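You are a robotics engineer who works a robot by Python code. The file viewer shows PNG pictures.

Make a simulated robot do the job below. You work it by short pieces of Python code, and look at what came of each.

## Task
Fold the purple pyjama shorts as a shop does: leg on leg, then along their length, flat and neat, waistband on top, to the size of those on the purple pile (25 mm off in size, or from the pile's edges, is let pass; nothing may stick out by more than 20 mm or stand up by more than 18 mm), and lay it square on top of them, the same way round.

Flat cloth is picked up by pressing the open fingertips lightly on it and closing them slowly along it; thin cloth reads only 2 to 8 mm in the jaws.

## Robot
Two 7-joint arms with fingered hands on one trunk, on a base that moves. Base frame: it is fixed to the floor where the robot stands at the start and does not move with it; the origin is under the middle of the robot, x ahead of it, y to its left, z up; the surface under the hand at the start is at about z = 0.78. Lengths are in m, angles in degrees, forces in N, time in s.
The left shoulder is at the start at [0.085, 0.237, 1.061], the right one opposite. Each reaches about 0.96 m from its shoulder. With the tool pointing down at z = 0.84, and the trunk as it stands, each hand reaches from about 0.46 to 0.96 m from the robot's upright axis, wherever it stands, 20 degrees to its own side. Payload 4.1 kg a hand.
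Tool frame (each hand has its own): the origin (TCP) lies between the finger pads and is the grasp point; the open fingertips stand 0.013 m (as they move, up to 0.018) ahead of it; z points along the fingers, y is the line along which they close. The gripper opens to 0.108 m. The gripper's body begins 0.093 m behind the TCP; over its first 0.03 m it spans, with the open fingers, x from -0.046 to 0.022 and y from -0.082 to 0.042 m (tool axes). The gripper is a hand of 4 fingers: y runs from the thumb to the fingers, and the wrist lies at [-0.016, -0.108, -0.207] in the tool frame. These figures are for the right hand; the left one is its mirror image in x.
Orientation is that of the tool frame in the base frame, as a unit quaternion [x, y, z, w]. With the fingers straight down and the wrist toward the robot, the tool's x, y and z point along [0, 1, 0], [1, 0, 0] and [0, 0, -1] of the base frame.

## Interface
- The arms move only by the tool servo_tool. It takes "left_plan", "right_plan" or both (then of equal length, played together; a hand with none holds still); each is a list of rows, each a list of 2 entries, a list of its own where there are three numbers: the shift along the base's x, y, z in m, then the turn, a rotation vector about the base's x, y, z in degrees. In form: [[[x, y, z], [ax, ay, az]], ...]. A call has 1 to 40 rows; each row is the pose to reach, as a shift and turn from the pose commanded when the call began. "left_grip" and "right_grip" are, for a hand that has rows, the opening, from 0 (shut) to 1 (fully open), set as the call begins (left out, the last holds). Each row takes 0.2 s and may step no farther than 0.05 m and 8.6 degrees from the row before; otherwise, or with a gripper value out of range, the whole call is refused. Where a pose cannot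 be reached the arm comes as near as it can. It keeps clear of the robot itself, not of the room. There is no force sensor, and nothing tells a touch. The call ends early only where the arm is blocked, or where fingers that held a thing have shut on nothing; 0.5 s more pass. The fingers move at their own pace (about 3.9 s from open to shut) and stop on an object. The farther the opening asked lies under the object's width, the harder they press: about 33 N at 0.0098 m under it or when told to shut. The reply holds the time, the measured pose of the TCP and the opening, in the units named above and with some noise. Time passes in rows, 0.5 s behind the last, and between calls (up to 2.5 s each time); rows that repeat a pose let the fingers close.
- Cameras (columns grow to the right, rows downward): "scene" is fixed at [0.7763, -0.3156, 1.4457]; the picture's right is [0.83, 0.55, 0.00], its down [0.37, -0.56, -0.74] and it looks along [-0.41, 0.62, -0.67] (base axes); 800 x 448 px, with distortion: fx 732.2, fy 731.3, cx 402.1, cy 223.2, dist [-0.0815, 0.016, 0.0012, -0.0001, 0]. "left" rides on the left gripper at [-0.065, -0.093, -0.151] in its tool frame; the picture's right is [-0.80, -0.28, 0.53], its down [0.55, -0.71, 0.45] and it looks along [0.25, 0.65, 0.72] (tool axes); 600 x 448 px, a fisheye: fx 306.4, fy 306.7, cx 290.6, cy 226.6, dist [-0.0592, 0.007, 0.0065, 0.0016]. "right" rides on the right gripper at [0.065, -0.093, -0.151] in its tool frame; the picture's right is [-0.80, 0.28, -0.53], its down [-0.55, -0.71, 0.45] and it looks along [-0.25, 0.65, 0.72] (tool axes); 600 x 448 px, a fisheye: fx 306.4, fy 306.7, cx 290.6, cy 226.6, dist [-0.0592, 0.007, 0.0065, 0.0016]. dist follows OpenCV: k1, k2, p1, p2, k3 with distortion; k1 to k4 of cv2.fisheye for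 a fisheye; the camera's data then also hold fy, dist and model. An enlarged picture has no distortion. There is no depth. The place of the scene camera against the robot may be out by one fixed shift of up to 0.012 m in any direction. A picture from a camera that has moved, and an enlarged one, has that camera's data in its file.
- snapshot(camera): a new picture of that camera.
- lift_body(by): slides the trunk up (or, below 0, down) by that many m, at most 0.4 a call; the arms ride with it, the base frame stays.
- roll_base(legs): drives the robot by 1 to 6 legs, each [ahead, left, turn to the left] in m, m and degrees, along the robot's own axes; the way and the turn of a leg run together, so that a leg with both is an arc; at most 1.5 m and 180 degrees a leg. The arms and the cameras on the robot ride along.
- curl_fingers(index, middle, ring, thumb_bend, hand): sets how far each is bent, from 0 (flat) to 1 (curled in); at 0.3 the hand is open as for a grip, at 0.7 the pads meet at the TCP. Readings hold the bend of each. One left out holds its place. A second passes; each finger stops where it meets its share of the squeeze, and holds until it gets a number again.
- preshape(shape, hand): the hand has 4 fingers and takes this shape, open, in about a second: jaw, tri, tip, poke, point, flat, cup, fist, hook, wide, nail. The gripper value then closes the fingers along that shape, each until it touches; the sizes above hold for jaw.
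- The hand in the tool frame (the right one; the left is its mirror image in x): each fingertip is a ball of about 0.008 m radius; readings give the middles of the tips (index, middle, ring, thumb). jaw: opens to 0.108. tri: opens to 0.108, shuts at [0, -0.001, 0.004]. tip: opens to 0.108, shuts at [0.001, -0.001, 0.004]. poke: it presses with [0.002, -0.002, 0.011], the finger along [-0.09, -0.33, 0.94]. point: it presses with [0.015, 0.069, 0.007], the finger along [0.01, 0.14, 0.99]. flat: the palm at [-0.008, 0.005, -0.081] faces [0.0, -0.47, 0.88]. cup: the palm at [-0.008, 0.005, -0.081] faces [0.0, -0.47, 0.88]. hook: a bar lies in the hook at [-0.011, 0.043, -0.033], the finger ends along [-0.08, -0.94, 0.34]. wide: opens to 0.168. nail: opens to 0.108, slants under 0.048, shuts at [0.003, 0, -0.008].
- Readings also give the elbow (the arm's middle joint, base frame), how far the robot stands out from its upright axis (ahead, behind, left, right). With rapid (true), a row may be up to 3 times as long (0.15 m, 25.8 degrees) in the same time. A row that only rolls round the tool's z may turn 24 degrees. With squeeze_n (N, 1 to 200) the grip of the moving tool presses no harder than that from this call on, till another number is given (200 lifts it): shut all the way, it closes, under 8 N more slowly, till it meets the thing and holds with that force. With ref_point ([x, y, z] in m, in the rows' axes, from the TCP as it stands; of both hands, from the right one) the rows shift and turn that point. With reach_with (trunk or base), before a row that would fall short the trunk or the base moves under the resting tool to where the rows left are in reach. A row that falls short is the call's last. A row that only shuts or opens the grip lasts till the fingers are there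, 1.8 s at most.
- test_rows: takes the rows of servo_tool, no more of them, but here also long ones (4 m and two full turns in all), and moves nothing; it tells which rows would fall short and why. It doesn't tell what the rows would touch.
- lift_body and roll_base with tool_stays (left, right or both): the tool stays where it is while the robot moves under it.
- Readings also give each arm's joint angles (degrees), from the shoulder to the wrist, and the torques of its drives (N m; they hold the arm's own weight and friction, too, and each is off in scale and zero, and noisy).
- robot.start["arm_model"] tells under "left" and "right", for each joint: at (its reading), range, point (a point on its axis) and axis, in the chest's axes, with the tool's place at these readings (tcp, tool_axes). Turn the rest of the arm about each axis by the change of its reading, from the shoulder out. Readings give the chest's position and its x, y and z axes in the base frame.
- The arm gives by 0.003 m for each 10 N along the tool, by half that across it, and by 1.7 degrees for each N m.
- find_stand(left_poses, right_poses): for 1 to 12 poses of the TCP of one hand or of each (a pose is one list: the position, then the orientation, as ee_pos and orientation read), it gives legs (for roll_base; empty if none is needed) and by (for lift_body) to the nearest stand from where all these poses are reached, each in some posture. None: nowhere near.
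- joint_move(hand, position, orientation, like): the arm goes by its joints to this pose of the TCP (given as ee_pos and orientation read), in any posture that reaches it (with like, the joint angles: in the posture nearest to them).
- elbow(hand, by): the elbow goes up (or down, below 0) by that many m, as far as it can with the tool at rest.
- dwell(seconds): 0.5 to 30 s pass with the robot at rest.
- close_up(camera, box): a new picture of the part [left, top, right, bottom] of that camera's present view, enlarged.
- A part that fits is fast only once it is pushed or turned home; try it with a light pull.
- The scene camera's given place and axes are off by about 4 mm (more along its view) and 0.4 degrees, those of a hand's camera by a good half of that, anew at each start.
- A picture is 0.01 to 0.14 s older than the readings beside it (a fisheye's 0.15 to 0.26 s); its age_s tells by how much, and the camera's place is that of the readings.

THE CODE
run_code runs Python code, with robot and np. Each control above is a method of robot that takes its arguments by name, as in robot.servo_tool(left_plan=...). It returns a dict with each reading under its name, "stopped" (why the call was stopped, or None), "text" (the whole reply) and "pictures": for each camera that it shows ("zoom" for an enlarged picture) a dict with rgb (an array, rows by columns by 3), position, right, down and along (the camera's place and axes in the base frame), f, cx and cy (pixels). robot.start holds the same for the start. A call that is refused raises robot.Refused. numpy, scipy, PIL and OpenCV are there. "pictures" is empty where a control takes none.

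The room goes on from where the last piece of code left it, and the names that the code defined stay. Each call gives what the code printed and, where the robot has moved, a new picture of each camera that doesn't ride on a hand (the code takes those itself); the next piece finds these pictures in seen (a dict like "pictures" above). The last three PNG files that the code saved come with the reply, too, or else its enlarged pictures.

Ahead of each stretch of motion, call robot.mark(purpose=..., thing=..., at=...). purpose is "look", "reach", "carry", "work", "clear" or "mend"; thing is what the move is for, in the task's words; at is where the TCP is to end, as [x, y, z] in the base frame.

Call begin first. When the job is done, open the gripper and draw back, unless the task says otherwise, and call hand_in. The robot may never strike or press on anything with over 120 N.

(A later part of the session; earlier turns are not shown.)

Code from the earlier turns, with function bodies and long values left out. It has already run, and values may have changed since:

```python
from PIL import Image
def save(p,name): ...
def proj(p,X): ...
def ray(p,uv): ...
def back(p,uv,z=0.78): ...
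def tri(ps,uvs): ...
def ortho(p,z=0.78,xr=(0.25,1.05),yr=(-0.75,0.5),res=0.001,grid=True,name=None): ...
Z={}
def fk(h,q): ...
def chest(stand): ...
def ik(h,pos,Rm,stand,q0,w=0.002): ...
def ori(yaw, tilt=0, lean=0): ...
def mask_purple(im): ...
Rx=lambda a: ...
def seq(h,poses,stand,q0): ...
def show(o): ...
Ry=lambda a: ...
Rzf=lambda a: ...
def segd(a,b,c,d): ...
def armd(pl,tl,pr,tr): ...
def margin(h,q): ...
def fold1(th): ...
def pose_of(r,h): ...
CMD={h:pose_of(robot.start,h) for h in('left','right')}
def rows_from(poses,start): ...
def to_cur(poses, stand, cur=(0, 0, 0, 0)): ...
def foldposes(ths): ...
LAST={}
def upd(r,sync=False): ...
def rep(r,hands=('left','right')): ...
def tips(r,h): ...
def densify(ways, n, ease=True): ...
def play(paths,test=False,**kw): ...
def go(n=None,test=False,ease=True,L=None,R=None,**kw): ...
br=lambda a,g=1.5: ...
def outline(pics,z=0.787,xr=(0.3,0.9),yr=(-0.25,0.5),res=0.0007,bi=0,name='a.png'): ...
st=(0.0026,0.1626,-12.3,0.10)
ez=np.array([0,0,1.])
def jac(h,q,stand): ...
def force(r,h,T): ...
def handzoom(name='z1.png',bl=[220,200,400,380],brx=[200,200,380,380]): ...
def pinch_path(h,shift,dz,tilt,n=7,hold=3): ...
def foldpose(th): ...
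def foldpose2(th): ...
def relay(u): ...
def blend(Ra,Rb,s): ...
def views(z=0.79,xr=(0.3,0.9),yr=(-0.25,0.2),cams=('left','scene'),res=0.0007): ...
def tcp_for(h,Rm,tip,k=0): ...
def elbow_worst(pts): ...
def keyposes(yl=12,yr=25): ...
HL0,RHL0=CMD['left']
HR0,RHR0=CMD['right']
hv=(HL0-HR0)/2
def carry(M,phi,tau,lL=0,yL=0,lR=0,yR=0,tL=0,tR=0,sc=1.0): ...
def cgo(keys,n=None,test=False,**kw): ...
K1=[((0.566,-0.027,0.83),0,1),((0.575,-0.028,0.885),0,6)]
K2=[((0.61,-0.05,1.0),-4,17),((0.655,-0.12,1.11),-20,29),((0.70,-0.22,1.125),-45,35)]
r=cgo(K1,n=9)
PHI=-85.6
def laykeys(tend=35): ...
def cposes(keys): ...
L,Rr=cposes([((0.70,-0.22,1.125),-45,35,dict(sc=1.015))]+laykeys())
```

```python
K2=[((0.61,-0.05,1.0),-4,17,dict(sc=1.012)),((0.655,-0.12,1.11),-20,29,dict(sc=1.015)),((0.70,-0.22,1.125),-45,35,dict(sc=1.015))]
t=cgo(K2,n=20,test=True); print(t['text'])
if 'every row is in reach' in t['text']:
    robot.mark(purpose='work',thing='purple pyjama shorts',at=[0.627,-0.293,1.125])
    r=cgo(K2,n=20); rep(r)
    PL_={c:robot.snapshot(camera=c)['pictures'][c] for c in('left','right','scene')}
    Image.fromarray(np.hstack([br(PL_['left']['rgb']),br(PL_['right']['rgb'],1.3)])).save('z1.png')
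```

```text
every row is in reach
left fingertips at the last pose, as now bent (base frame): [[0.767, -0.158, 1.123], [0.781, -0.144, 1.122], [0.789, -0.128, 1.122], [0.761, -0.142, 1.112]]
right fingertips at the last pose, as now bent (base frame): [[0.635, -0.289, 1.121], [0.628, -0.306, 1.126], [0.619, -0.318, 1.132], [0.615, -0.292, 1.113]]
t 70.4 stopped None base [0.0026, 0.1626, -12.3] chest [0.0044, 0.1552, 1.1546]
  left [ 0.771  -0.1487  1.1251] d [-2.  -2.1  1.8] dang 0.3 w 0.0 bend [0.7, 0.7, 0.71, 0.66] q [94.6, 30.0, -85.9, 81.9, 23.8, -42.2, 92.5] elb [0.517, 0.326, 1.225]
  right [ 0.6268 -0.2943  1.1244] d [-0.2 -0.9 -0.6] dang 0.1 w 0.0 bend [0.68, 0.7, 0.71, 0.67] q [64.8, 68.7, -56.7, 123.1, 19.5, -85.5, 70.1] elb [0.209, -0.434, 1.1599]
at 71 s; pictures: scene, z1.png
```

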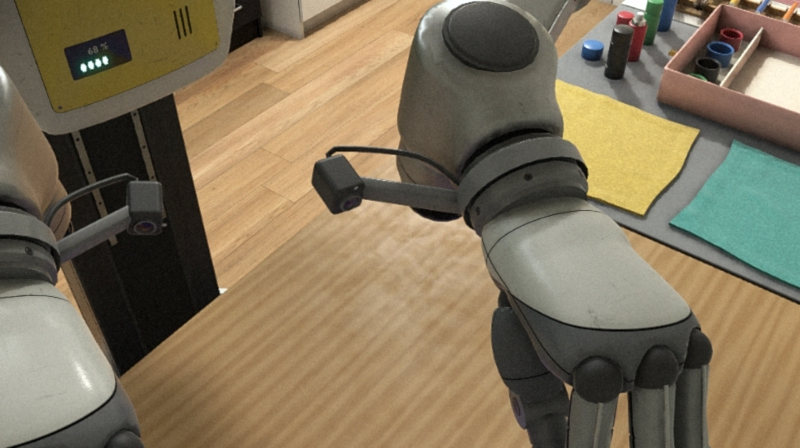

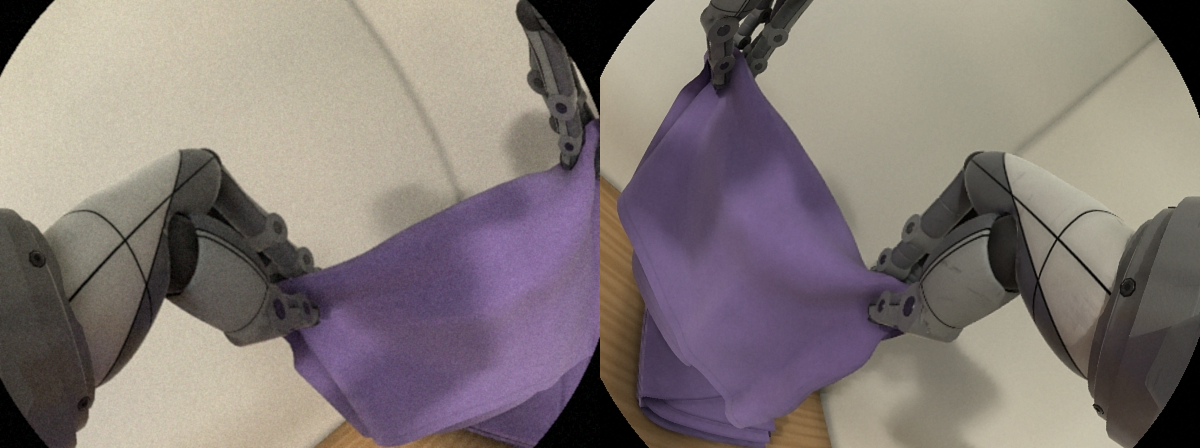

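```python
for s_ in np.linspace(0,1,6):
    stt=(0.0026,0.1626-0.1846*s_,-12.3-22.7*s_,0.10)
    o=seq('right',[CMD['right']],stt,np.array(LAST['right_joint angles']))[0]
    print(round(s_,1),round(float(elbow_worst(o[3])),3),o[3][3].round(3))
print(tri([PL_['left'],PL_['right']],[(380,444),(18,205)]))
robot.mark(purpose='carry',thing='purple pyjama shorts',at=[0.654,-0.248,0.856])
r=robot.roll_base(legs=[[0.070,-0.171,-22.7]],tool_stays='both'); upd(r); rep(r); print(r['stands out']); print(r['text'][-400:])
```

```text
0.0 -0.434 [ 0.21  -0.432  1.159]
0.2 -0.453 [ 0.231 -0.448  1.15 ]
0.4 -0.466 [ 0.246 -0.46   1.147]
0.6 -0.475 [ 0.257 -0.468  1.149]
0.8 -0.481 [ 0.264 -0.474  1.153]
1.0 -0.483 [ 0.266 -0.477  1.159]
(array([ 0.76704831, -0.12675917,  0.94089442]), [6.030419593939461e-05, 6.030419593921119e-05])
t 75.7 stopped None base [-0.0067, -0.029, -35.5] chest [0.0003, -0.0262, 1.1539]
  left [ 0.7714 -0.1508  1.1244] d [-1.6 -4.2  1.1] dang 0.5 w 0.0 bend [0.7, 0.7, 0.71, 0.66] q [77.0, 91.0, -82.8, 120.4, 14.8, -39.2, 99.2] elb [0.517, 0.322, 1.251]
  right [ 0.6265 -0.2962  1.1248] d [-0.5 -2.8 -0.2] dang 0.7 w 0.0 bend [0.68, 0.7, 0.71, 0.66] q [87.1, 18.3, -69.7, 103.1, 16.5, -96.3, 73.3] elb [0.259, -0.475, 1.159]
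[0.73, 0.29, 0.67, 0.31]
 -69.7, 103.1, 16.5, -96.3, 73.3]
right_joint torques: [22.41, 7.13, 10.78, 0.77, -1.77, -0.66, 0.05]
right_elbow: [0.259, -0.475, 1.159]
trunk travel left (down, up): [-0.661, 0.279]
robot x, y, heading: [-0.0067, -0.029, -35.5]
stands out: [0.73, 0.29, 0.67, 0.31]
chest position: [0.0003, -0.0262, 1.1539]
chest axes: [[0.8163, -0.5777, -0.0045], [0.5777, 0.8163, -0.0022], [0.0049, -0.0007, 1.0]]
at 76 s; pictures: scene
```

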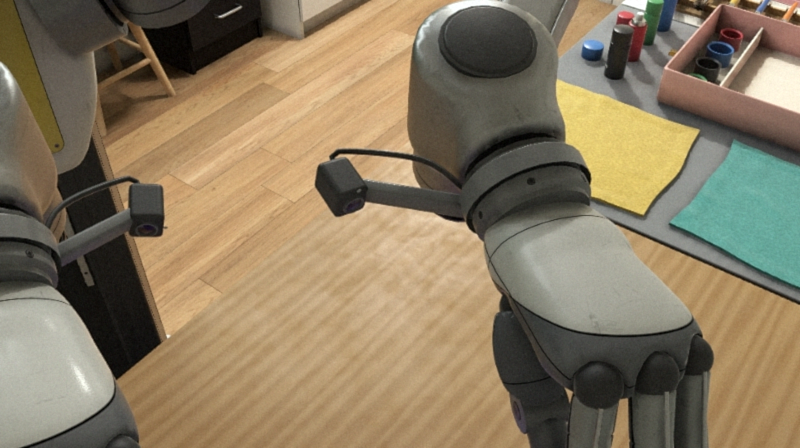

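```python
st=(-0.0067,-0.029,-35.5,0.10)
pm,Rm=pose_of(LAST,'left'); CMD['left']=(pm-np.array([-0.0017,-0.0018,0.0015]),Rm)
pm,Rm=pose_of(LAST,'right'); CMD['right']=(pm-np.array([-0.0002,-0.0006,-0.0003]),Rm)
Mx=lambda y:0.7575+0.047*(-0.243-y)
KA=[((0.745,-0.39,1.125),-72,42,dict(lL=10,yL=4,lR=3,sc=1.015)),
    ((Mx(-0.522),-0.522,1.105),PHI,47,dict(lL=17,yL=8,lR=2,sc=1.015))]
KB=[((Mx(-0.505),-0.505,1.068),PHI,46,dict(lL=16,yL=8,lR=2,sc=1.015)),
    ((Mx(-0.458),-0.458,1.016),PHI,44,dict(lL=14,yL=7,lR=3,sc=1.015)),
    ((Mx(-0.355),-0.355,0.925),PHI,41,dict(lL=10,yL=5,lR=3,yR=5,tR=-4,sc=1.015)),
    ((Mx(-0.258),-0.258,0.862),PHI,40,dict(lL=5,yL=2,lR=3,yR=10,tR=-10,sc=1.015))]
KC=[((Mx(-0.238),-0.238,0.855),PHI,40,dict(lL=5,yL=2,lR=3,yR=10,tR=-10,sc=1.015))]
L,Rr=cposes(KA+KB+KC)
oR=seq('right',Rr,st,np.array(LAST['right_joint angles'])); print([round(float(elbow_worst(o[3])),3) for o in oR])
hull=np.array([[x,y,z] for x in(-0.051,0.025) for (y,z) in((0.012,0.012),(-0.02,0.012),(0.05,-0.07),(-0.06,-0.07),(0.02,-0.14),(-0.09,-0.14))])
for (p,Rm),(p2,R2) in zip(L,Rr):
    a=p+(hull*np.array([-1,1,1]))@Rm.T; b=p2+hull@R2.T; print('left max x %.3f min y %.3f | right min y %.3f | min z %.3f %.3f'%(a[:,0].max(),a[:,1].min(),b[:,1].min(),a[:,2].min(),b[:,2].min()))
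t=cgo(KA+KB+KC,n=40,test=True); print(t['text'])
if 'every row is in reach' in t['text']:
    r=cgo(KA,n=16); rep(r)
    PM={c:robot.snapshot(camera=c)['pictures'][c] for c in('left','right')}
    Image.fromarray(np.hstack([br(PM['left']['rgb']),br(PM['right']['rgb'],1.3)])).save('z1.png')
```

```text
[-0.468, -0.452, -0.444, -0.421, -0.377, -0.326, -0.308]
left max x 0.896 min y -0.385 | right min y -0.466 | min z 1.099 1.098
left max x 0.927 min y -0.538 | right min y -0.564 | min z 1.076 1.076
left max x 0.926 min y -0.521 | right min y -0.547 | min z 1.040 1.039
left max x 0.924 min y -0.474 | right min y -0.501 | min z 0.989 0.988
left max x 0.920 min y -0.370 | right min y -0.403 | min z 0.899 0.899
left max x 0.915 min y -0.272 | right min y -0.310 | min z 0.837 0.838
left max x 0.914 min y -0.252 | right min y -0.290 | min z 0.830 0.831
every row is in reach
left fingertips at the last pose, as now bent (base frame): [[0.847, -0.239, 0.853], [0.867, -0.237, 0.854], [0.884, -0.229, 0.854], [0.854, -0.223, 0.841]]
right fingertips at the last pose, as now bent (base frame): [[0.663, -0.248, 0.851], [0.648, -0.26, 0.855], [0.633, -0.265, 0.86], [0.645, -0.24, 0.844]]
t 80.0 stopped None base [-0.0067, -0.029, -35.5] chest [0.0011, -0.0288, 1.1542]
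  left [ 0.8739 -0.5215  1.1058] d [ 0.1 -7.7  2.5] dang 0.5 w 0.0 bend [0.7, 0.7, 0.71, 0.66] q [86.9, 22.9, -106.2, 17.8, 47.4, 27.7, 61.6] elb [0.526, -0.096, 1.148]
  right [ 0.6682 -0.5312  1.105 ] d [ 0.8 -1.   0. ] dang 0.5 w 0.0 bend [0.68, 0.7, 0.71, 0.66] q [88.0, 14.9, -79.8, 64.1, 8.0, -99.5, 82.5] elb [0.27, -0.455, 1.153]
at 80 s; pictures: scene, z1.png
```

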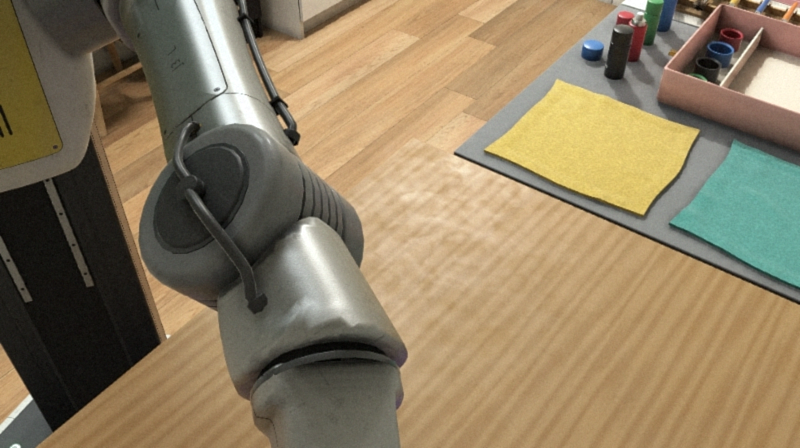

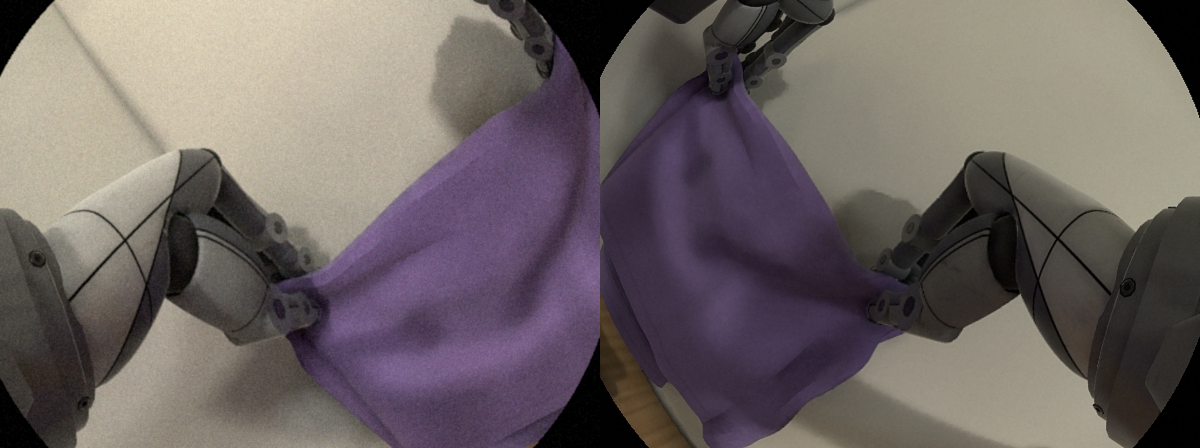

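```python
t=cgo(KB,n=24,test=True); print(t['text'])
if 'every row is in reach' in t['text']:
    r=cgo(KB,n=24); rep(r)
    PN=views(z=0.838,xr=(0.55,1.0),yr=(-0.6,-0.13),cams=('left','right'))
```

```text
every row is in reach
left fingertips at the last pose, as now bent (base frame): [[0.848, -0.259, 0.86], [0.867, -0.259, 0.861], [0.885, -0.249, 0.861], [0.855, -0.244, 0.848]]
right fingertips at the last pose, as now bent (base frame): [[0.664, -0.268, 0.858], [0.648, -0.279, 0.862], [0.634, -0.285, 0.867], [0.646, -0.26, 0.851]]
t 86.5 stopped None base [-0.0067, -0.0291, -35.5] chest [0.0008, -0.0264, 1.1537]
  left [ 0.8592 -0.2519  0.8614] d [-2.2 -2.1  1.1] dang 0.3 w 0.0 bend [0.7, 0.7, 0.71, 0.66] q [51.5, 52.8, -69.7, 56.0, 14.4, 30.4, 61.8] elb [0.561, 0.168, 1.034]
  right [ 0.6544 -0.2674  0.8615] d [-0.6 -1.2 -0.5] dang 0.5 w 0.0 bend [0.68, 0.71, 0.71, 0.67] q [85.3, -6.1, -100.2, 67.3, 29.7, -99.6, 113.7] elb [0.304, -0.332, 1.088]
at 87 s; pictures: scene, z1.png, a.png
```

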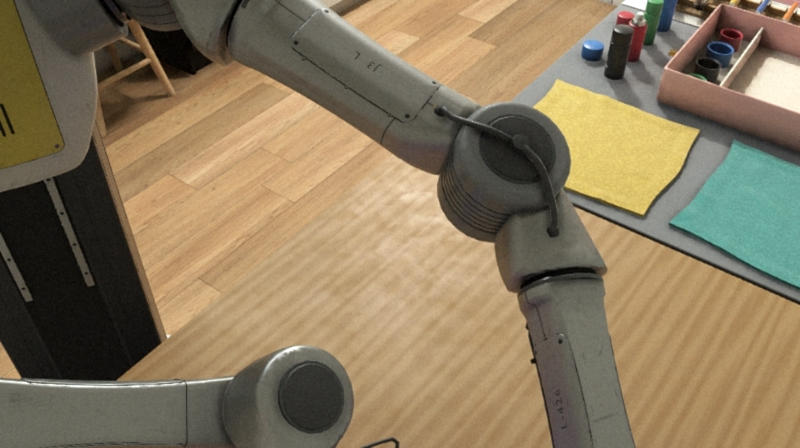

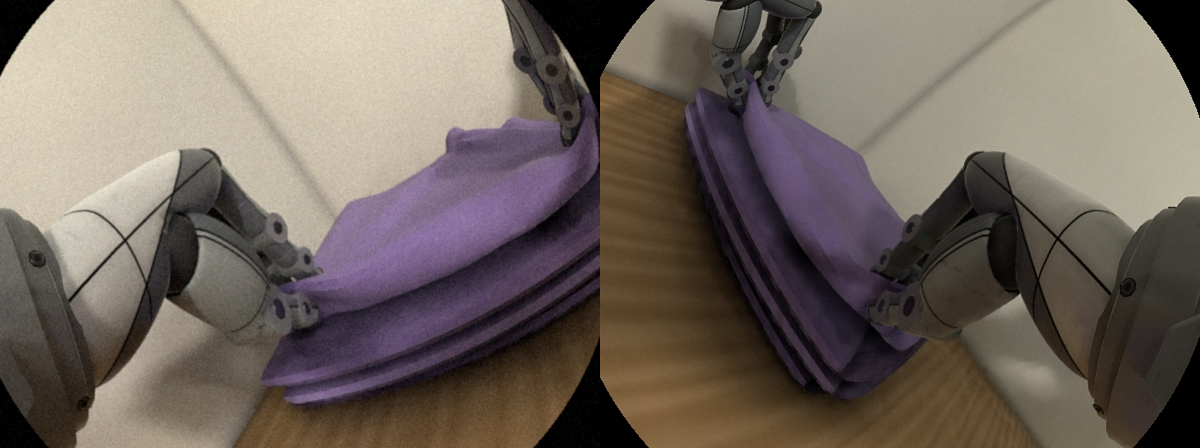

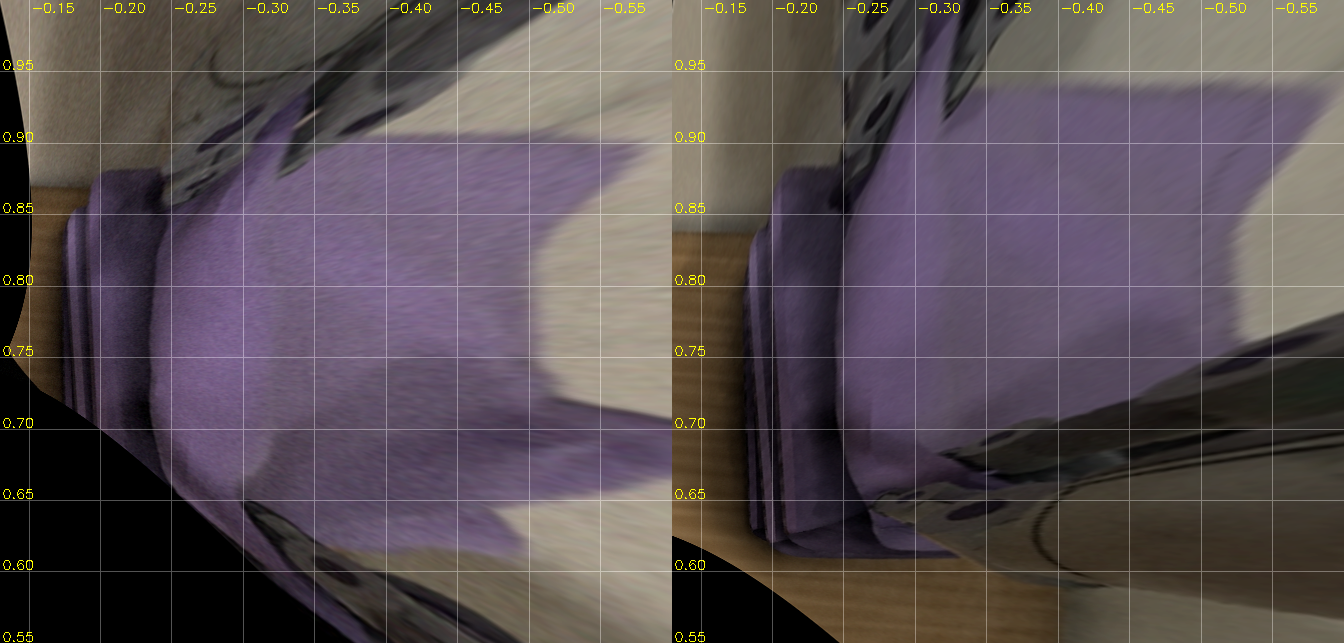

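```python
Z['la']=robot.close_up(camera='left',box=[250,170,490,410])['pictures']['zoom']
Z['ra']=robot.close_up(camera='right',box=[75,45,315,285])['pictures']['zoom']
Image.fromarray(np.hstack([br(Z['la']['rgb'],1.6),br(Z['ra']['rgb'],1.9)])).save('z1.png')
Z['lb']=robot.close_up(camera='left',box=[420,80,600,260])['pictures']['zoom']
Z['rb']=robot.close_up(camera='right',box=[180,250,345,415])['pictures']['zoom']
Image.fromarray(np.hstack([br(Z['lb']['rgb'],1.6),br(Z['rb']['rgb'],1.9)])).save('z2.png')
print(tri([PN['left'],PN['right']],[(352,199),(262,153)]))
print(tri([PN['left'],PN['right']],[(262,380),(98,89)]))
for z in (0.835,0.84,0.845): print(z,back(PN['left'],[(513,118),(400,184),(352,199)],z).round(3).tolist())
print(PN['left']['position'],PN['right']['position'])
```

```text
(array([ 0.85710993, -0.46089316,  0.86195928]), [0.0038565638800803106, 0.0038565638800802846])
(array([ 0.89508524, -0.21458782,  0.82823662]), [0.0018222819667726977, 0.0018222819667725596])
0.835 [[0.611, -0.499, 0.835], [0.801, -0.508, 0.835], [0.897, -0.606, 0.835]]
0.84 [[0.62, -0.474, 0.84], [0.798, -0.483, 0.84], [0.889, -0.574, 0.84]]
0.845 [[0.629, -0.449, 0.845], [0.796, -0.457, 0.845], [0.88, -0.543, 0.845]]
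[ 0.7572 -0.1025  0.9152] [ 0.6265 -0.0947  0.9332]
at 87 s; pictures: z1.png, z2.png
```

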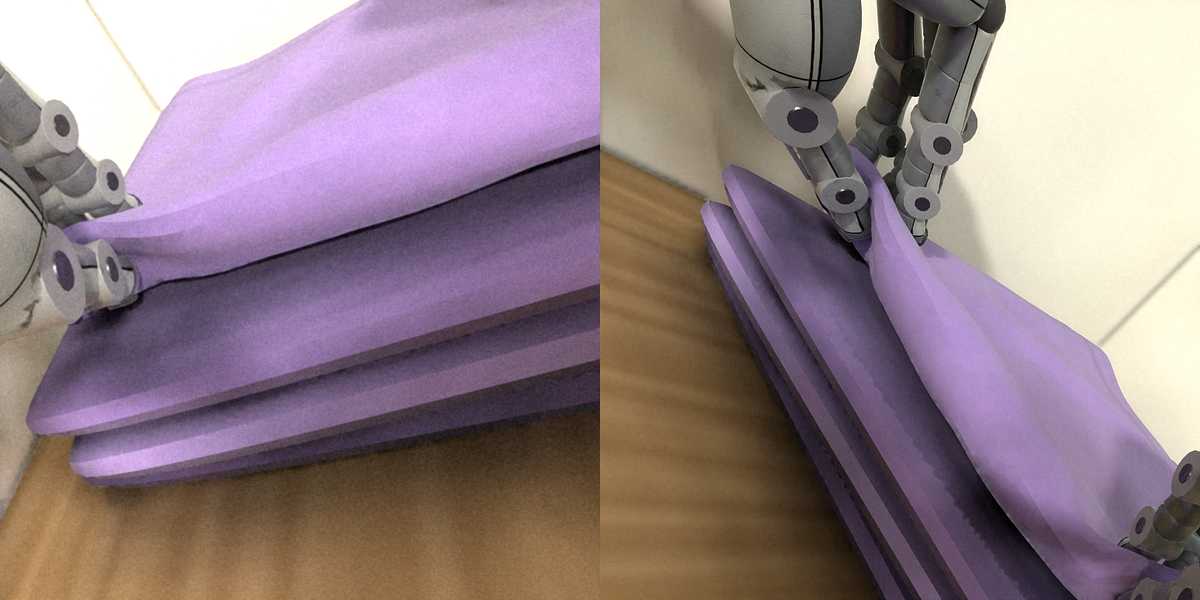

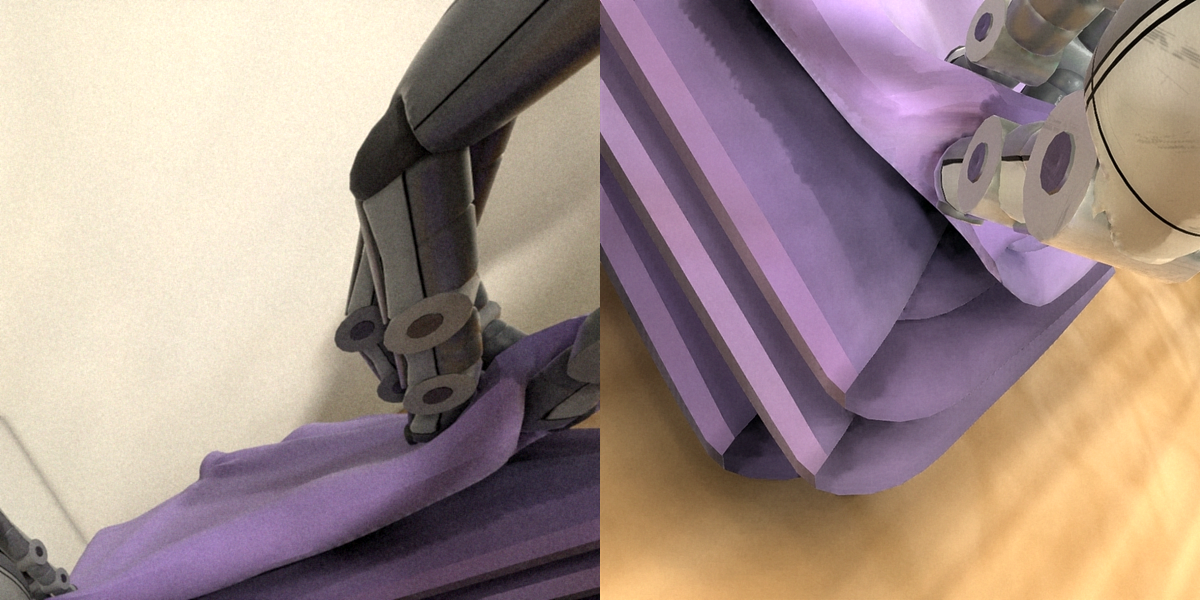

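```python
KC=[((Mx(-0.248),-0.248,0.861),PHI,14,dict(lL=5,yL=2,lR=3,yR=8,tR=-2,sc=1.015))]
t=cgo(KC,n=7,test=True); print(t['text'])
if 'every row is in reach' in t['text']:
    r=cgo(KC,n=7); rep(r)
    PO=views(z=0.842,xr=(0.55,1.0),yr=(-0.6,-0.13),cams=('left','right'))
    print(PO['left']['position'],PO['right']['position'])
```

```text
every row is in reach
left fingertips at the last pose, as now bent (base frame): [[0.847, -0.248, 0.857], [0.867, -0.246, 0.858], [0.884, -0.238, 0.861], [0.854, -0.229, 0.853]]
right fingertips at the last pose, as now bent (base frame): [[0.663, -0.257, 0.857], [0.647, -0.269, 0.858], [0.632, -0.275, 0.861], [0.644, -0.246, 0.854]]
t 88.5 stopped None base [-0.0067, -0.029, -35.5] chest [0.0008, -0.0269, 1.1537]
  left [ 0.859  -0.2421  0.8607] d [-1.9 -2.3  1.4] dang 0.3 w 0.0 bend [0.7, 0.7, 0.71, 0.69] q [74.6, 57.2, -105.4, 58.4, 2.7, 22.9, 90.6] elb [0.587, 0.137, 1.148]
  right [ 0.6545 -0.2572  0.8611] d [-0.  -1.   0.1] dang 0.7 w 0.0 bend [0.69, 0.71, 0.71, 0.67] q [88.1, -0.8, -94.5, 72.7, 42.4, -91.6, 116.6] elb [0.303, -0.361, 1.117]
[ 0.7561 -0.1355  0.9781] [ 0.6355 -0.1138  0.9831]
at 88 s; pictures: scene, z1.png, a.png
```

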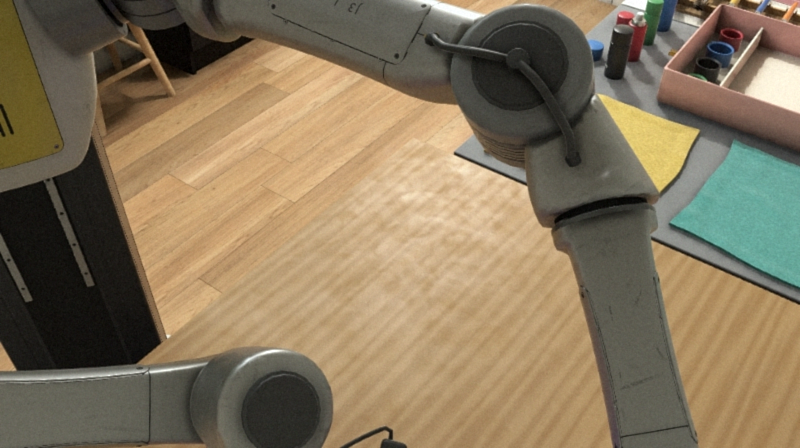

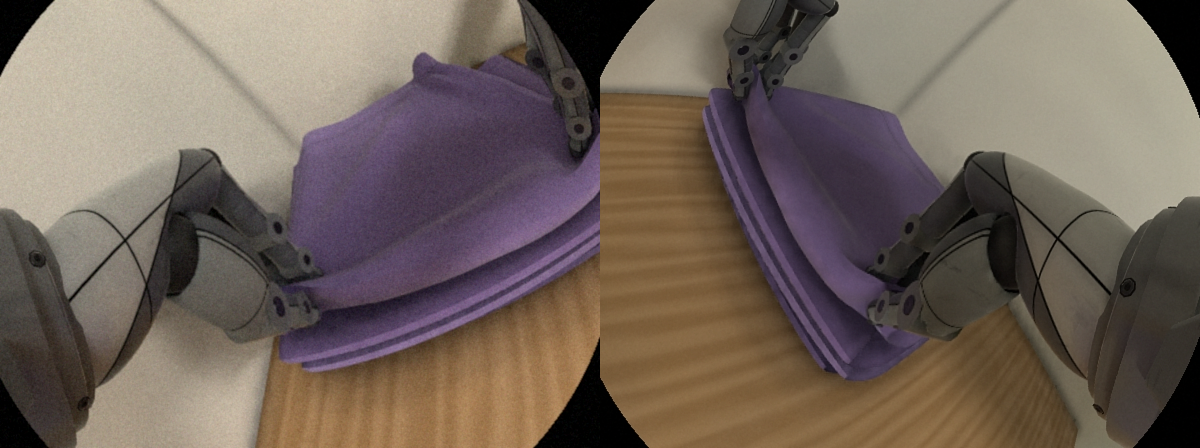

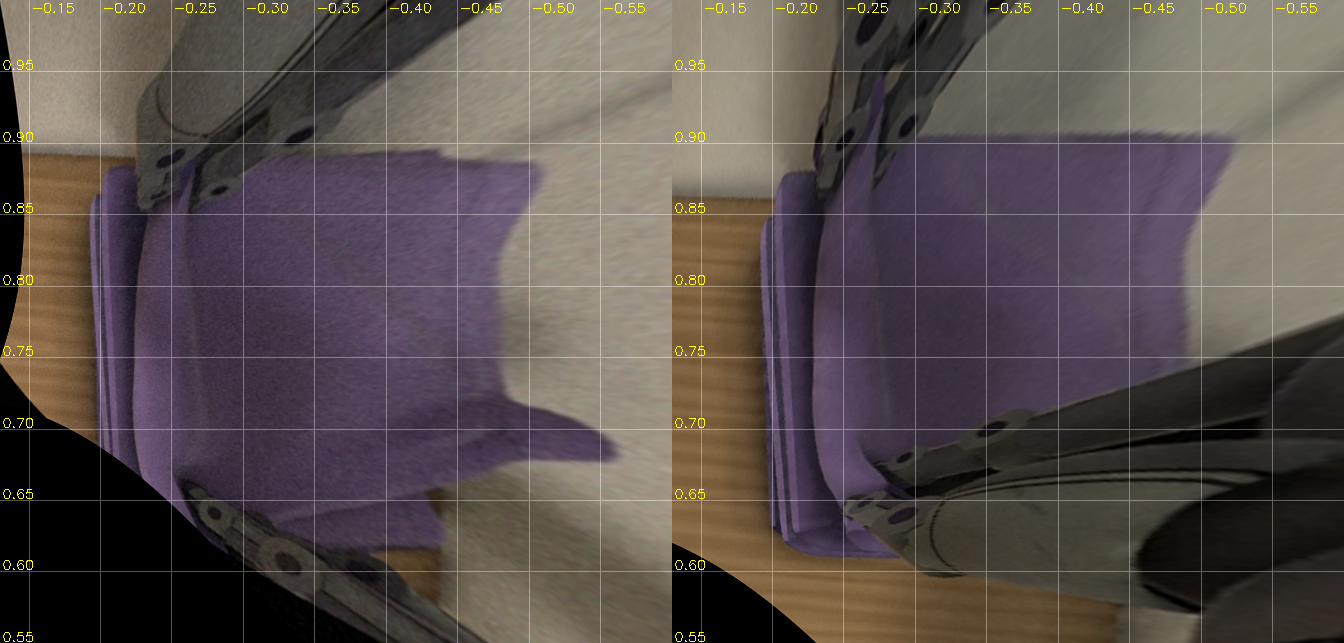

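```python
KD=[((Mx(-0.244),-0.244,0.857),PHI,38,dict(lL=5,yL=2,lR=3,yR=8,tR=-6,sc=1.02))]
KE=[((Mx(-0.242),-0.242,0.861),PHI,38,dict(lL=5,yL=2,lR=3,yR=8,tR=-6,sc=1.02))]
KF=[((Mx(-0.222),-0.215,0.862),PHI,30,dict(lL=5,yL=2,lR=3,yR=12,tR=-10,sc=1.02)),
    ((Mx(-0.222)-0.003,-0.205,0.89),PHI,20,dict(lL=5,yL=4,lR=3,yR=16,tR=-10,sc=1.02)),
    ((Mx(-0.222)-0.012,-0.25,0.95),PHI,12,dict(lL=8,yL=6,lR=3,yR=25,tR=-8,sc=1.02))]
t=cgo(KD+KE+KF,n=30,test=True); print(t['text'])
if 'every row is in reach' in t['text']:
    r=cgo(KD,n=6); rep(r)
    robot.mark(purpose='clear',thing='purple pyjama shorts',at=[0.64,-0.258,0.95])
    r=cgo(KE,n=6,left_grip=0.33,right_grip=0.33); rep(r)
    r=cgo(KF,n=13); rep(r)
    PP=views(z=0.842,xr=(0.55,1.0),yr=(-0.6,-0.13),cams=('left','right'))
    print(PP['left']['position'],PP['right']['position'])
```

```text
every row is in reach
left fingertips at the last pose, as now bent (base frame): [[0.835, -0.25, 0.945], [0.854, -0.247, 0.947], [0.871, -0.238, 0.951], [0.841, -0.231, 0.941]]
right fingertips at the last pose, as now bent (base frame): [[0.649, -0.253, 0.946], [0.636, -0.271, 0.945], [0.625, -0.282, 0.949], [0.627, -0.251, 0.944]]
t 90.2 stopped None base [-0.0067, -0.029, -35.5] chest [0.0003, -0.0253, 1.1536]
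  left [ 0.859  -0.2371  0.8577] d [-2.3 -1.3  2.4] dang 0.3 w 0.0 bend [0.7, 0.7, 0.71, 0.7] q [51.2, 54.7, -70.6, 57.8, 13.6, 29.4, 62.8] elb [0.561, 0.179, 1.039]
  right [ 0.6535 -0.2513  0.8584] d [-0.3  0.9  1.4] dang 0.3 w 0.0 bend [0.69, 0.71, 0.71, 0.67] q [89.3, -9.8, -105.8, 64.7, 37.1, -99.3, 118.4] elb [0.311, -0.304, 1.103]
t 93.1 stopped None base [-0.0067, -0.0291, -35.5] chest [0.0008, -0.026, 1.1534]
  left [ 0.8575 -0.2374  0.8618] d [-3.7 -3.6  2.5] dang 0.1 w 0.0357 bend [0.57, 0.57, 0.57, 0.57] q [51.2, 55.4, -70.4, 59.1, 13.3, 28.7, 63.1] elb [0.5619, 0.183, 1.042]
  right [ 0.6526 -0.2521  0.8614] d [-1.1 -1.9  0.4] dang 0.3 w 0.0372 bend [0.57, 0.57, 0.57, 0.56] q [89.5, -9.4, -105.3, 65.5, 37.1, -99.8, 118.2] elb [0.311, -0.306, 1.105]
t 96.2 stopped None base [-0.0067, -0.029, -35.5] chest [0.0005, -0.027, 1.1565]
  left [ 0.8445 -0.245   0.9501] d [-3.7 -3.2  1.8] dang 0.1 w 0.0353 bend [0.57, 0.57, 0.57, 0.57] q [90.6, 63.1, -118.3, 71.5, -2.0, 14.3, 104.0] elb [0.581, 0.148, 1.242]
  right [ 0.6394 -0.2607  0.9505] d [-1.4 -2.5  0.5] dang 0.2 w 0.0372 bend [0.57, 0.57, 0.57, 0.56] q [92.0, 13.8, -85.7, 90.5, 47.1, -83.0, 102.9] elb [0.278, -0.442, 1.177]
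[ 0.7285 -0.1518  1.0667] [ 0.588  -0.1462  1.0922]
at 96 s; pictures: scene, z1.png, a.png
```

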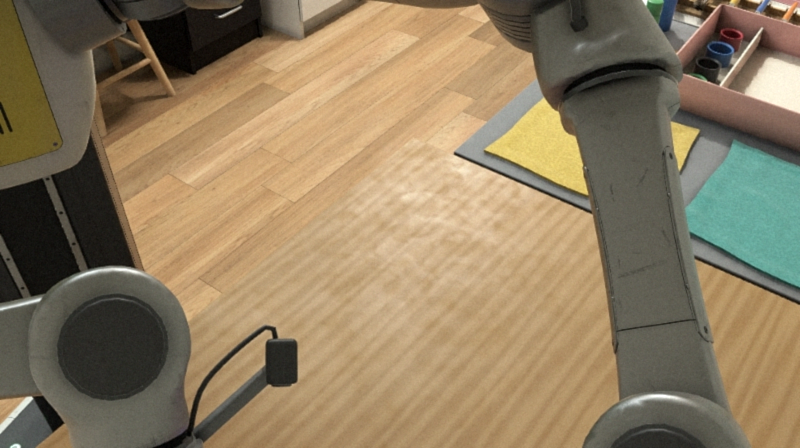

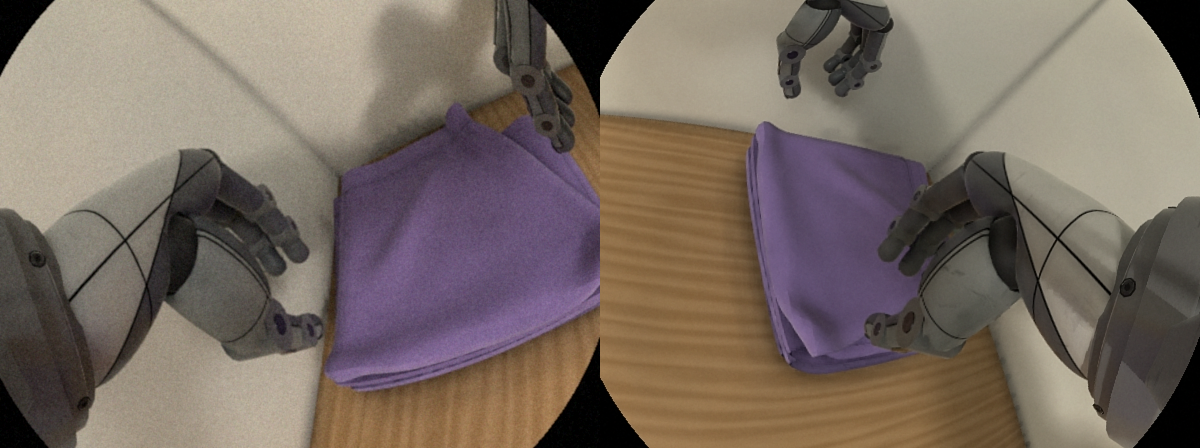

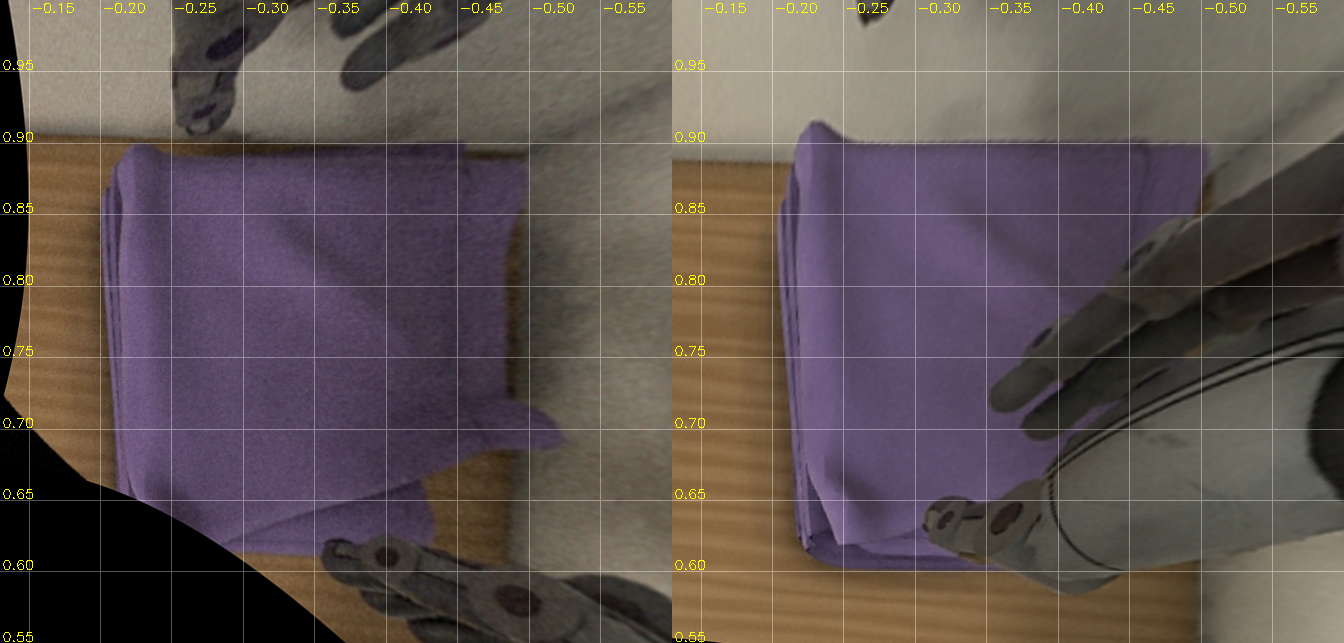

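```python
Z['lc']=robot.close_up(camera='left',box=[315,85,600,400])['pictures']['zoom']
Z['rc']=robot.close_up(camera='right',box=[130,110,400,380])['pictures']['zoom']
Image.fromarray(np.hstack([br(Z['lc']['rgb'],1.6),br(Z['rc']['rgb'],1.7)])).save('z1.png')
Z['ld']=robot.close_up(camera='left',box=[415,90,545,220])['pictures']['zoom']
Z['rd']=robot.close_up(camera='right',box=[160,270,275,385])['pictures']['zoom']
Image.fromarray(np.hstack([br(Z['ld']['rgb'],1.7),br(Z['rd']['rgb'],1.7)])).save('z2.png')
Z['le']=robot.close_up(camera='left',box=[315,320,400,405])['pictures']['zoom']
Z['re']=robot.close_up(camera='right',box=[135,110,215,190])['pictures']['zoom']
Image.fromarray(np.hstack([br(Z['le']['rgb'],1.7),br(Z['re']['rgb'],1.7)])).save('z3.png')
```

```text
at 96 s; pictures: z1.png, z2.png, z3.png
```

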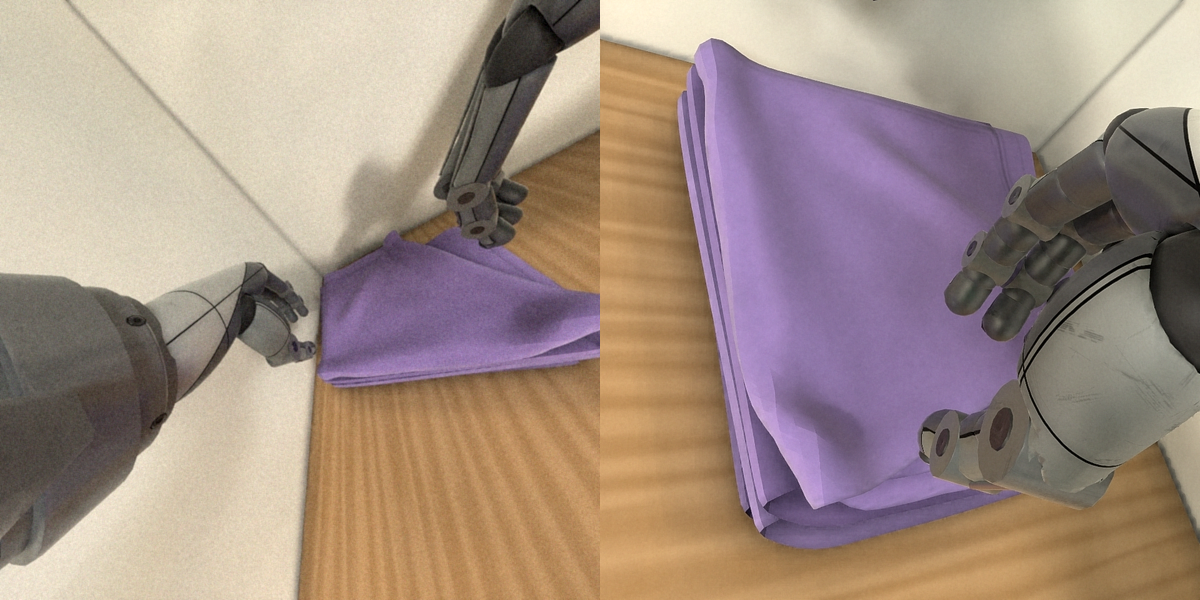

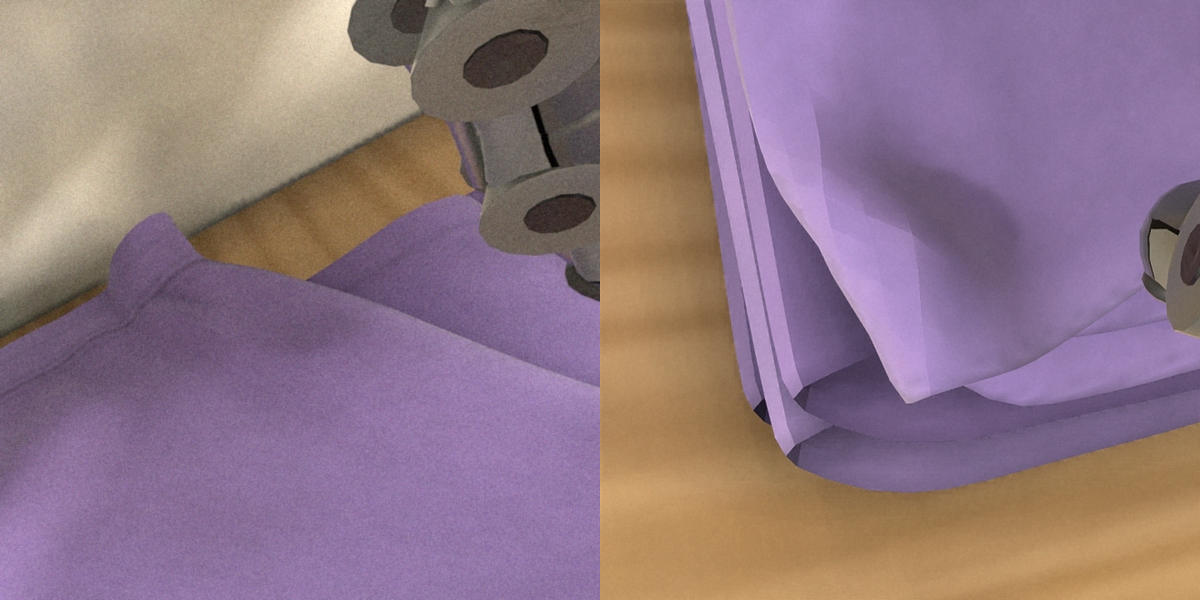

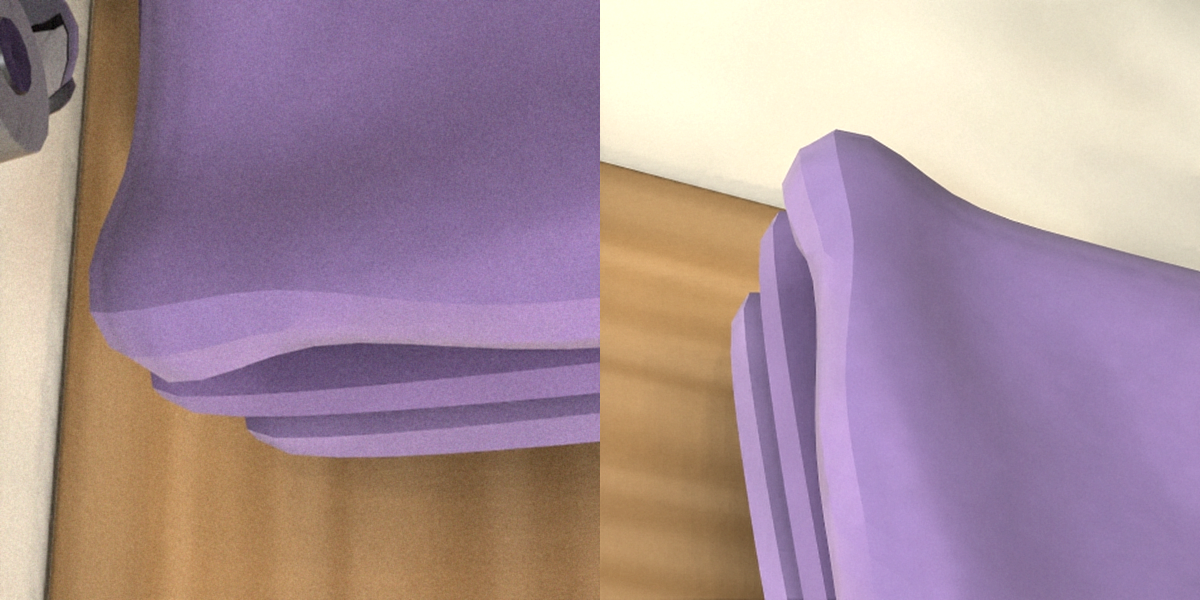

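```python
print('far fold corner',tri([Z['le'],Z['re']],[(92,275),(235,130)]))
print('far fold corner b',tri([Z['le'],Z['re']],[(100,330),(200,150)]))
print('far fold corner c',tri([Z['le'],Z['re']],[(168,381),(184,187)]))
print('ridge pt',tri([Z['le'],Z['re']],[(270,291),(253,240)]))
print('near corner',tri([Z['lc'],Z['rd']],[(598,295),(308,403)]))
for z in (0.845,0.855,0.865): print(z,back(Z['rd'],[(308,403),(217,245),(163,155)],z).round(3).tolist(), back(Z['lc'],[(598,295),(565,290)],z).round(3).tolist())
print('kink',tri([Z['ld'],PO['left']],[(163,212),(425,53)]))
print('waist far',tri([Z['lc'],Z['rc']],[(324,276),(428,140)]))
print('stitch far',tri([PP['left'],PP['right']],[(345,184),(309,160)]))
```

```text
far fold corner (array([ 0.87755043, -0.21864053,  0.87008048]), [0.00048185802761037763, 0.00048185802761033496])
far fold corner b (array([ 0.88579029, -0.21544948,  0.85680289]), [3.094093409841584e-05, 3.094093409854527e-05])
far fold corner c (array([ 0.87276733, -0.20962287,  0.85734554]), [0.0020808477416903526, 0.00208084774169043])
ridge pt (array([ 0.84682481, -0.21650475,  0.87076441]), [0.0021520844789543205, 0.0021520844789542463])
near corner (array([ 0.61720101, -0.24665874,  0.86043438]), [0.0065094497579023585, 0.006509449757902546])
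0.845 [[0.618, -0.246, 0.845], [0.65, -0.233, 0.845], [0.67, -0.224, 0.845]] [[0.608, -0.261, 0.845], [0.617, -0.272, 0.845]]
0.855 [[0.617, -0.242, 0.855], [0.648, -0.229, 0.855], [0.666, -0.221, 0.855]] [[0.614, -0.257, 0.855], [0.622, -0.267, 0.855]]
0.865 [[0.616, -0.238, 0.865], [0.645, -0.226, 0.865], [0.663, -0.218, 0.865]] [[0.619, -0.252, 0.865], [0.627, -0.262, 0.865]]
kink (array([ 0.69090006, -0.48252063,  0.86419282]), [0.00014280879518973114, 0.00014280879518982457])
waist far (array([ 0.88743286, -0.49869698,  0.84330823]), [0.0035674049672533, 0.003567404967253516])
stitch far (array([ 0.86574742, -0.43971485,  0.86674807]), [0.0013338019926046603, 0.0013338019926046945])
at 96 s; pictures: none, as the robot has not moved
```

```python
CAM={'left':np.array([-0.065,-0.093,-0.151]),'right':np.array([0.065,-0.093,-0.151])}
def low_tip(h,Rm):
    T=np.array(LAST[h+'_fingertips'])@Rm.T; k=int(np.argmin(T[:,2])); return k,T
def chk(Lp,Rp):
    oL=seq('left',Lp,st,np.array(LAST['left_joint angles']));oR=seq('right',Rp,st,np.array(LAST['right_joint angles']))
    for a,b,(pl,Rl),(pr,Rr_) in zip(oL,oR,Lp,Rp):
        pl=np.array(pl);pr=np.array(pr); cl=pl+Rl@CAM['left']; cr=pr+Rr_@CAM['right']
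        hl=pl+(hull*np.array([-1,1,1]))@Rl.T; hr=pr+hull@Rr_.T
        print('e %.3f %.3f j4L %d'%(a[1],b[1],a[0][3]),'cam-cam %.3f'%np.linalg.norm(cl-cr),'camL-handR %.3f'%segd(cl,cl,b[3][5],pr),'camR-handL %.3f'%min(segd(cr,cr,a[3][5],pl),segd(cr,cr,a[3][5],a[3][3])),'arms %.3f'%armd(a[3],pl,b[3],pr),'camLz %.3f'%cl[2],'elbow %.3f'%elbow_worst(b[3]),'Lmaxx %.3f'%hl[:,0].max(),'miny %.3f %.3f'%(hl[:,1].min(),hr[:,1].min()))
RLw=Ry(-18)@Rx(-30)@ori(-68); RRw=ori(-42,-4)
kL,TLw=low_tip('left',RLw); kR,TRw=low_tip('right',RRw); print(kL,TLw.round(3).tolist(),kR,TRw.round(3).tolist())
tl=lambda p:(np.array(p)-TLw[3],RLw)
tr=lambda p:(np.array(p)-TRw[:2].mean(0),RRw)
Lp=[tl((0.835,-0.452,0.88)),tl((0.835,-0.452,0.846)),tl((0.853,-0.446,0.846)),tl((0.853,-0.446,0.846))]
Rp=[tr((0.70,-0.465,0.92)),tr((0.71,-0.465,0.90)),tr((0.735,-0.465,0.87)),tr((0.70,-0.465,0.84))]
chk(Lp,Rp)
print(go(L=Lp,R=Rp,test=True)['text'])
```

```text
3 [[-0.001, -0.025, 0.01], [0.016, -0.019, 0.013], [0.031, -0.012, 0.018], [-0.002, 0.02, -0.017]] 1 [[0.025, -0.011, -0.006], [0.012, -0.025, -0.006], [0.0, -0.037, -0.003], [-0.02, 0.015, -0.001]]
e 0.000 0.000 j4L 34 cam-cam 0.131 camL-handR 0.108 camR-handL 0.144 arms 0.141 camLz 0.962 elbow -0.466 Lmaxx 0.891 miny -0.496 -0.522
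e 0.000 0.000 j4L 27 cam-cam 0.141 camL-handR 0.104 camR-handL 0.143 arms 0.131 camLz 0.928 elbow -0.450 Lmaxx 0.891 miny -0.496 -0.522
e 0.000 0.000 j4L 19 cam-cam 0.110 camL-handR 0.105 camR-handL 0.124 arms 0.127 camLz 0.928 elbow -0.395 Lmaxx 0.909 miny -0.490 -0.522
e 0.000 0.000 j4L 19 cam-cam 0.102 camL-handR 0.123 camR-handL 0.136 arms 0.167 camLz 0.928 elbow -0.454 Lmaxx 0.909 miny -0.490 -0.522
every row is in reach
left fingertips at the last pose, as now bent (base frame): [[0.85, -0.494, 0.874], [0.867, -0.489, 0.877], [0.882, -0.481, 0.882], [0.849, -0.449, 0.848]]
right fingertips at the last pose, as now bent (base frame): [[0.706, -0.459, 0.84], [0.693, -0.473, 0.84], [0.682, -0.486, 0.844], [0.66, -0.433, 0.845]]
at 96 s; pictures: scene
```

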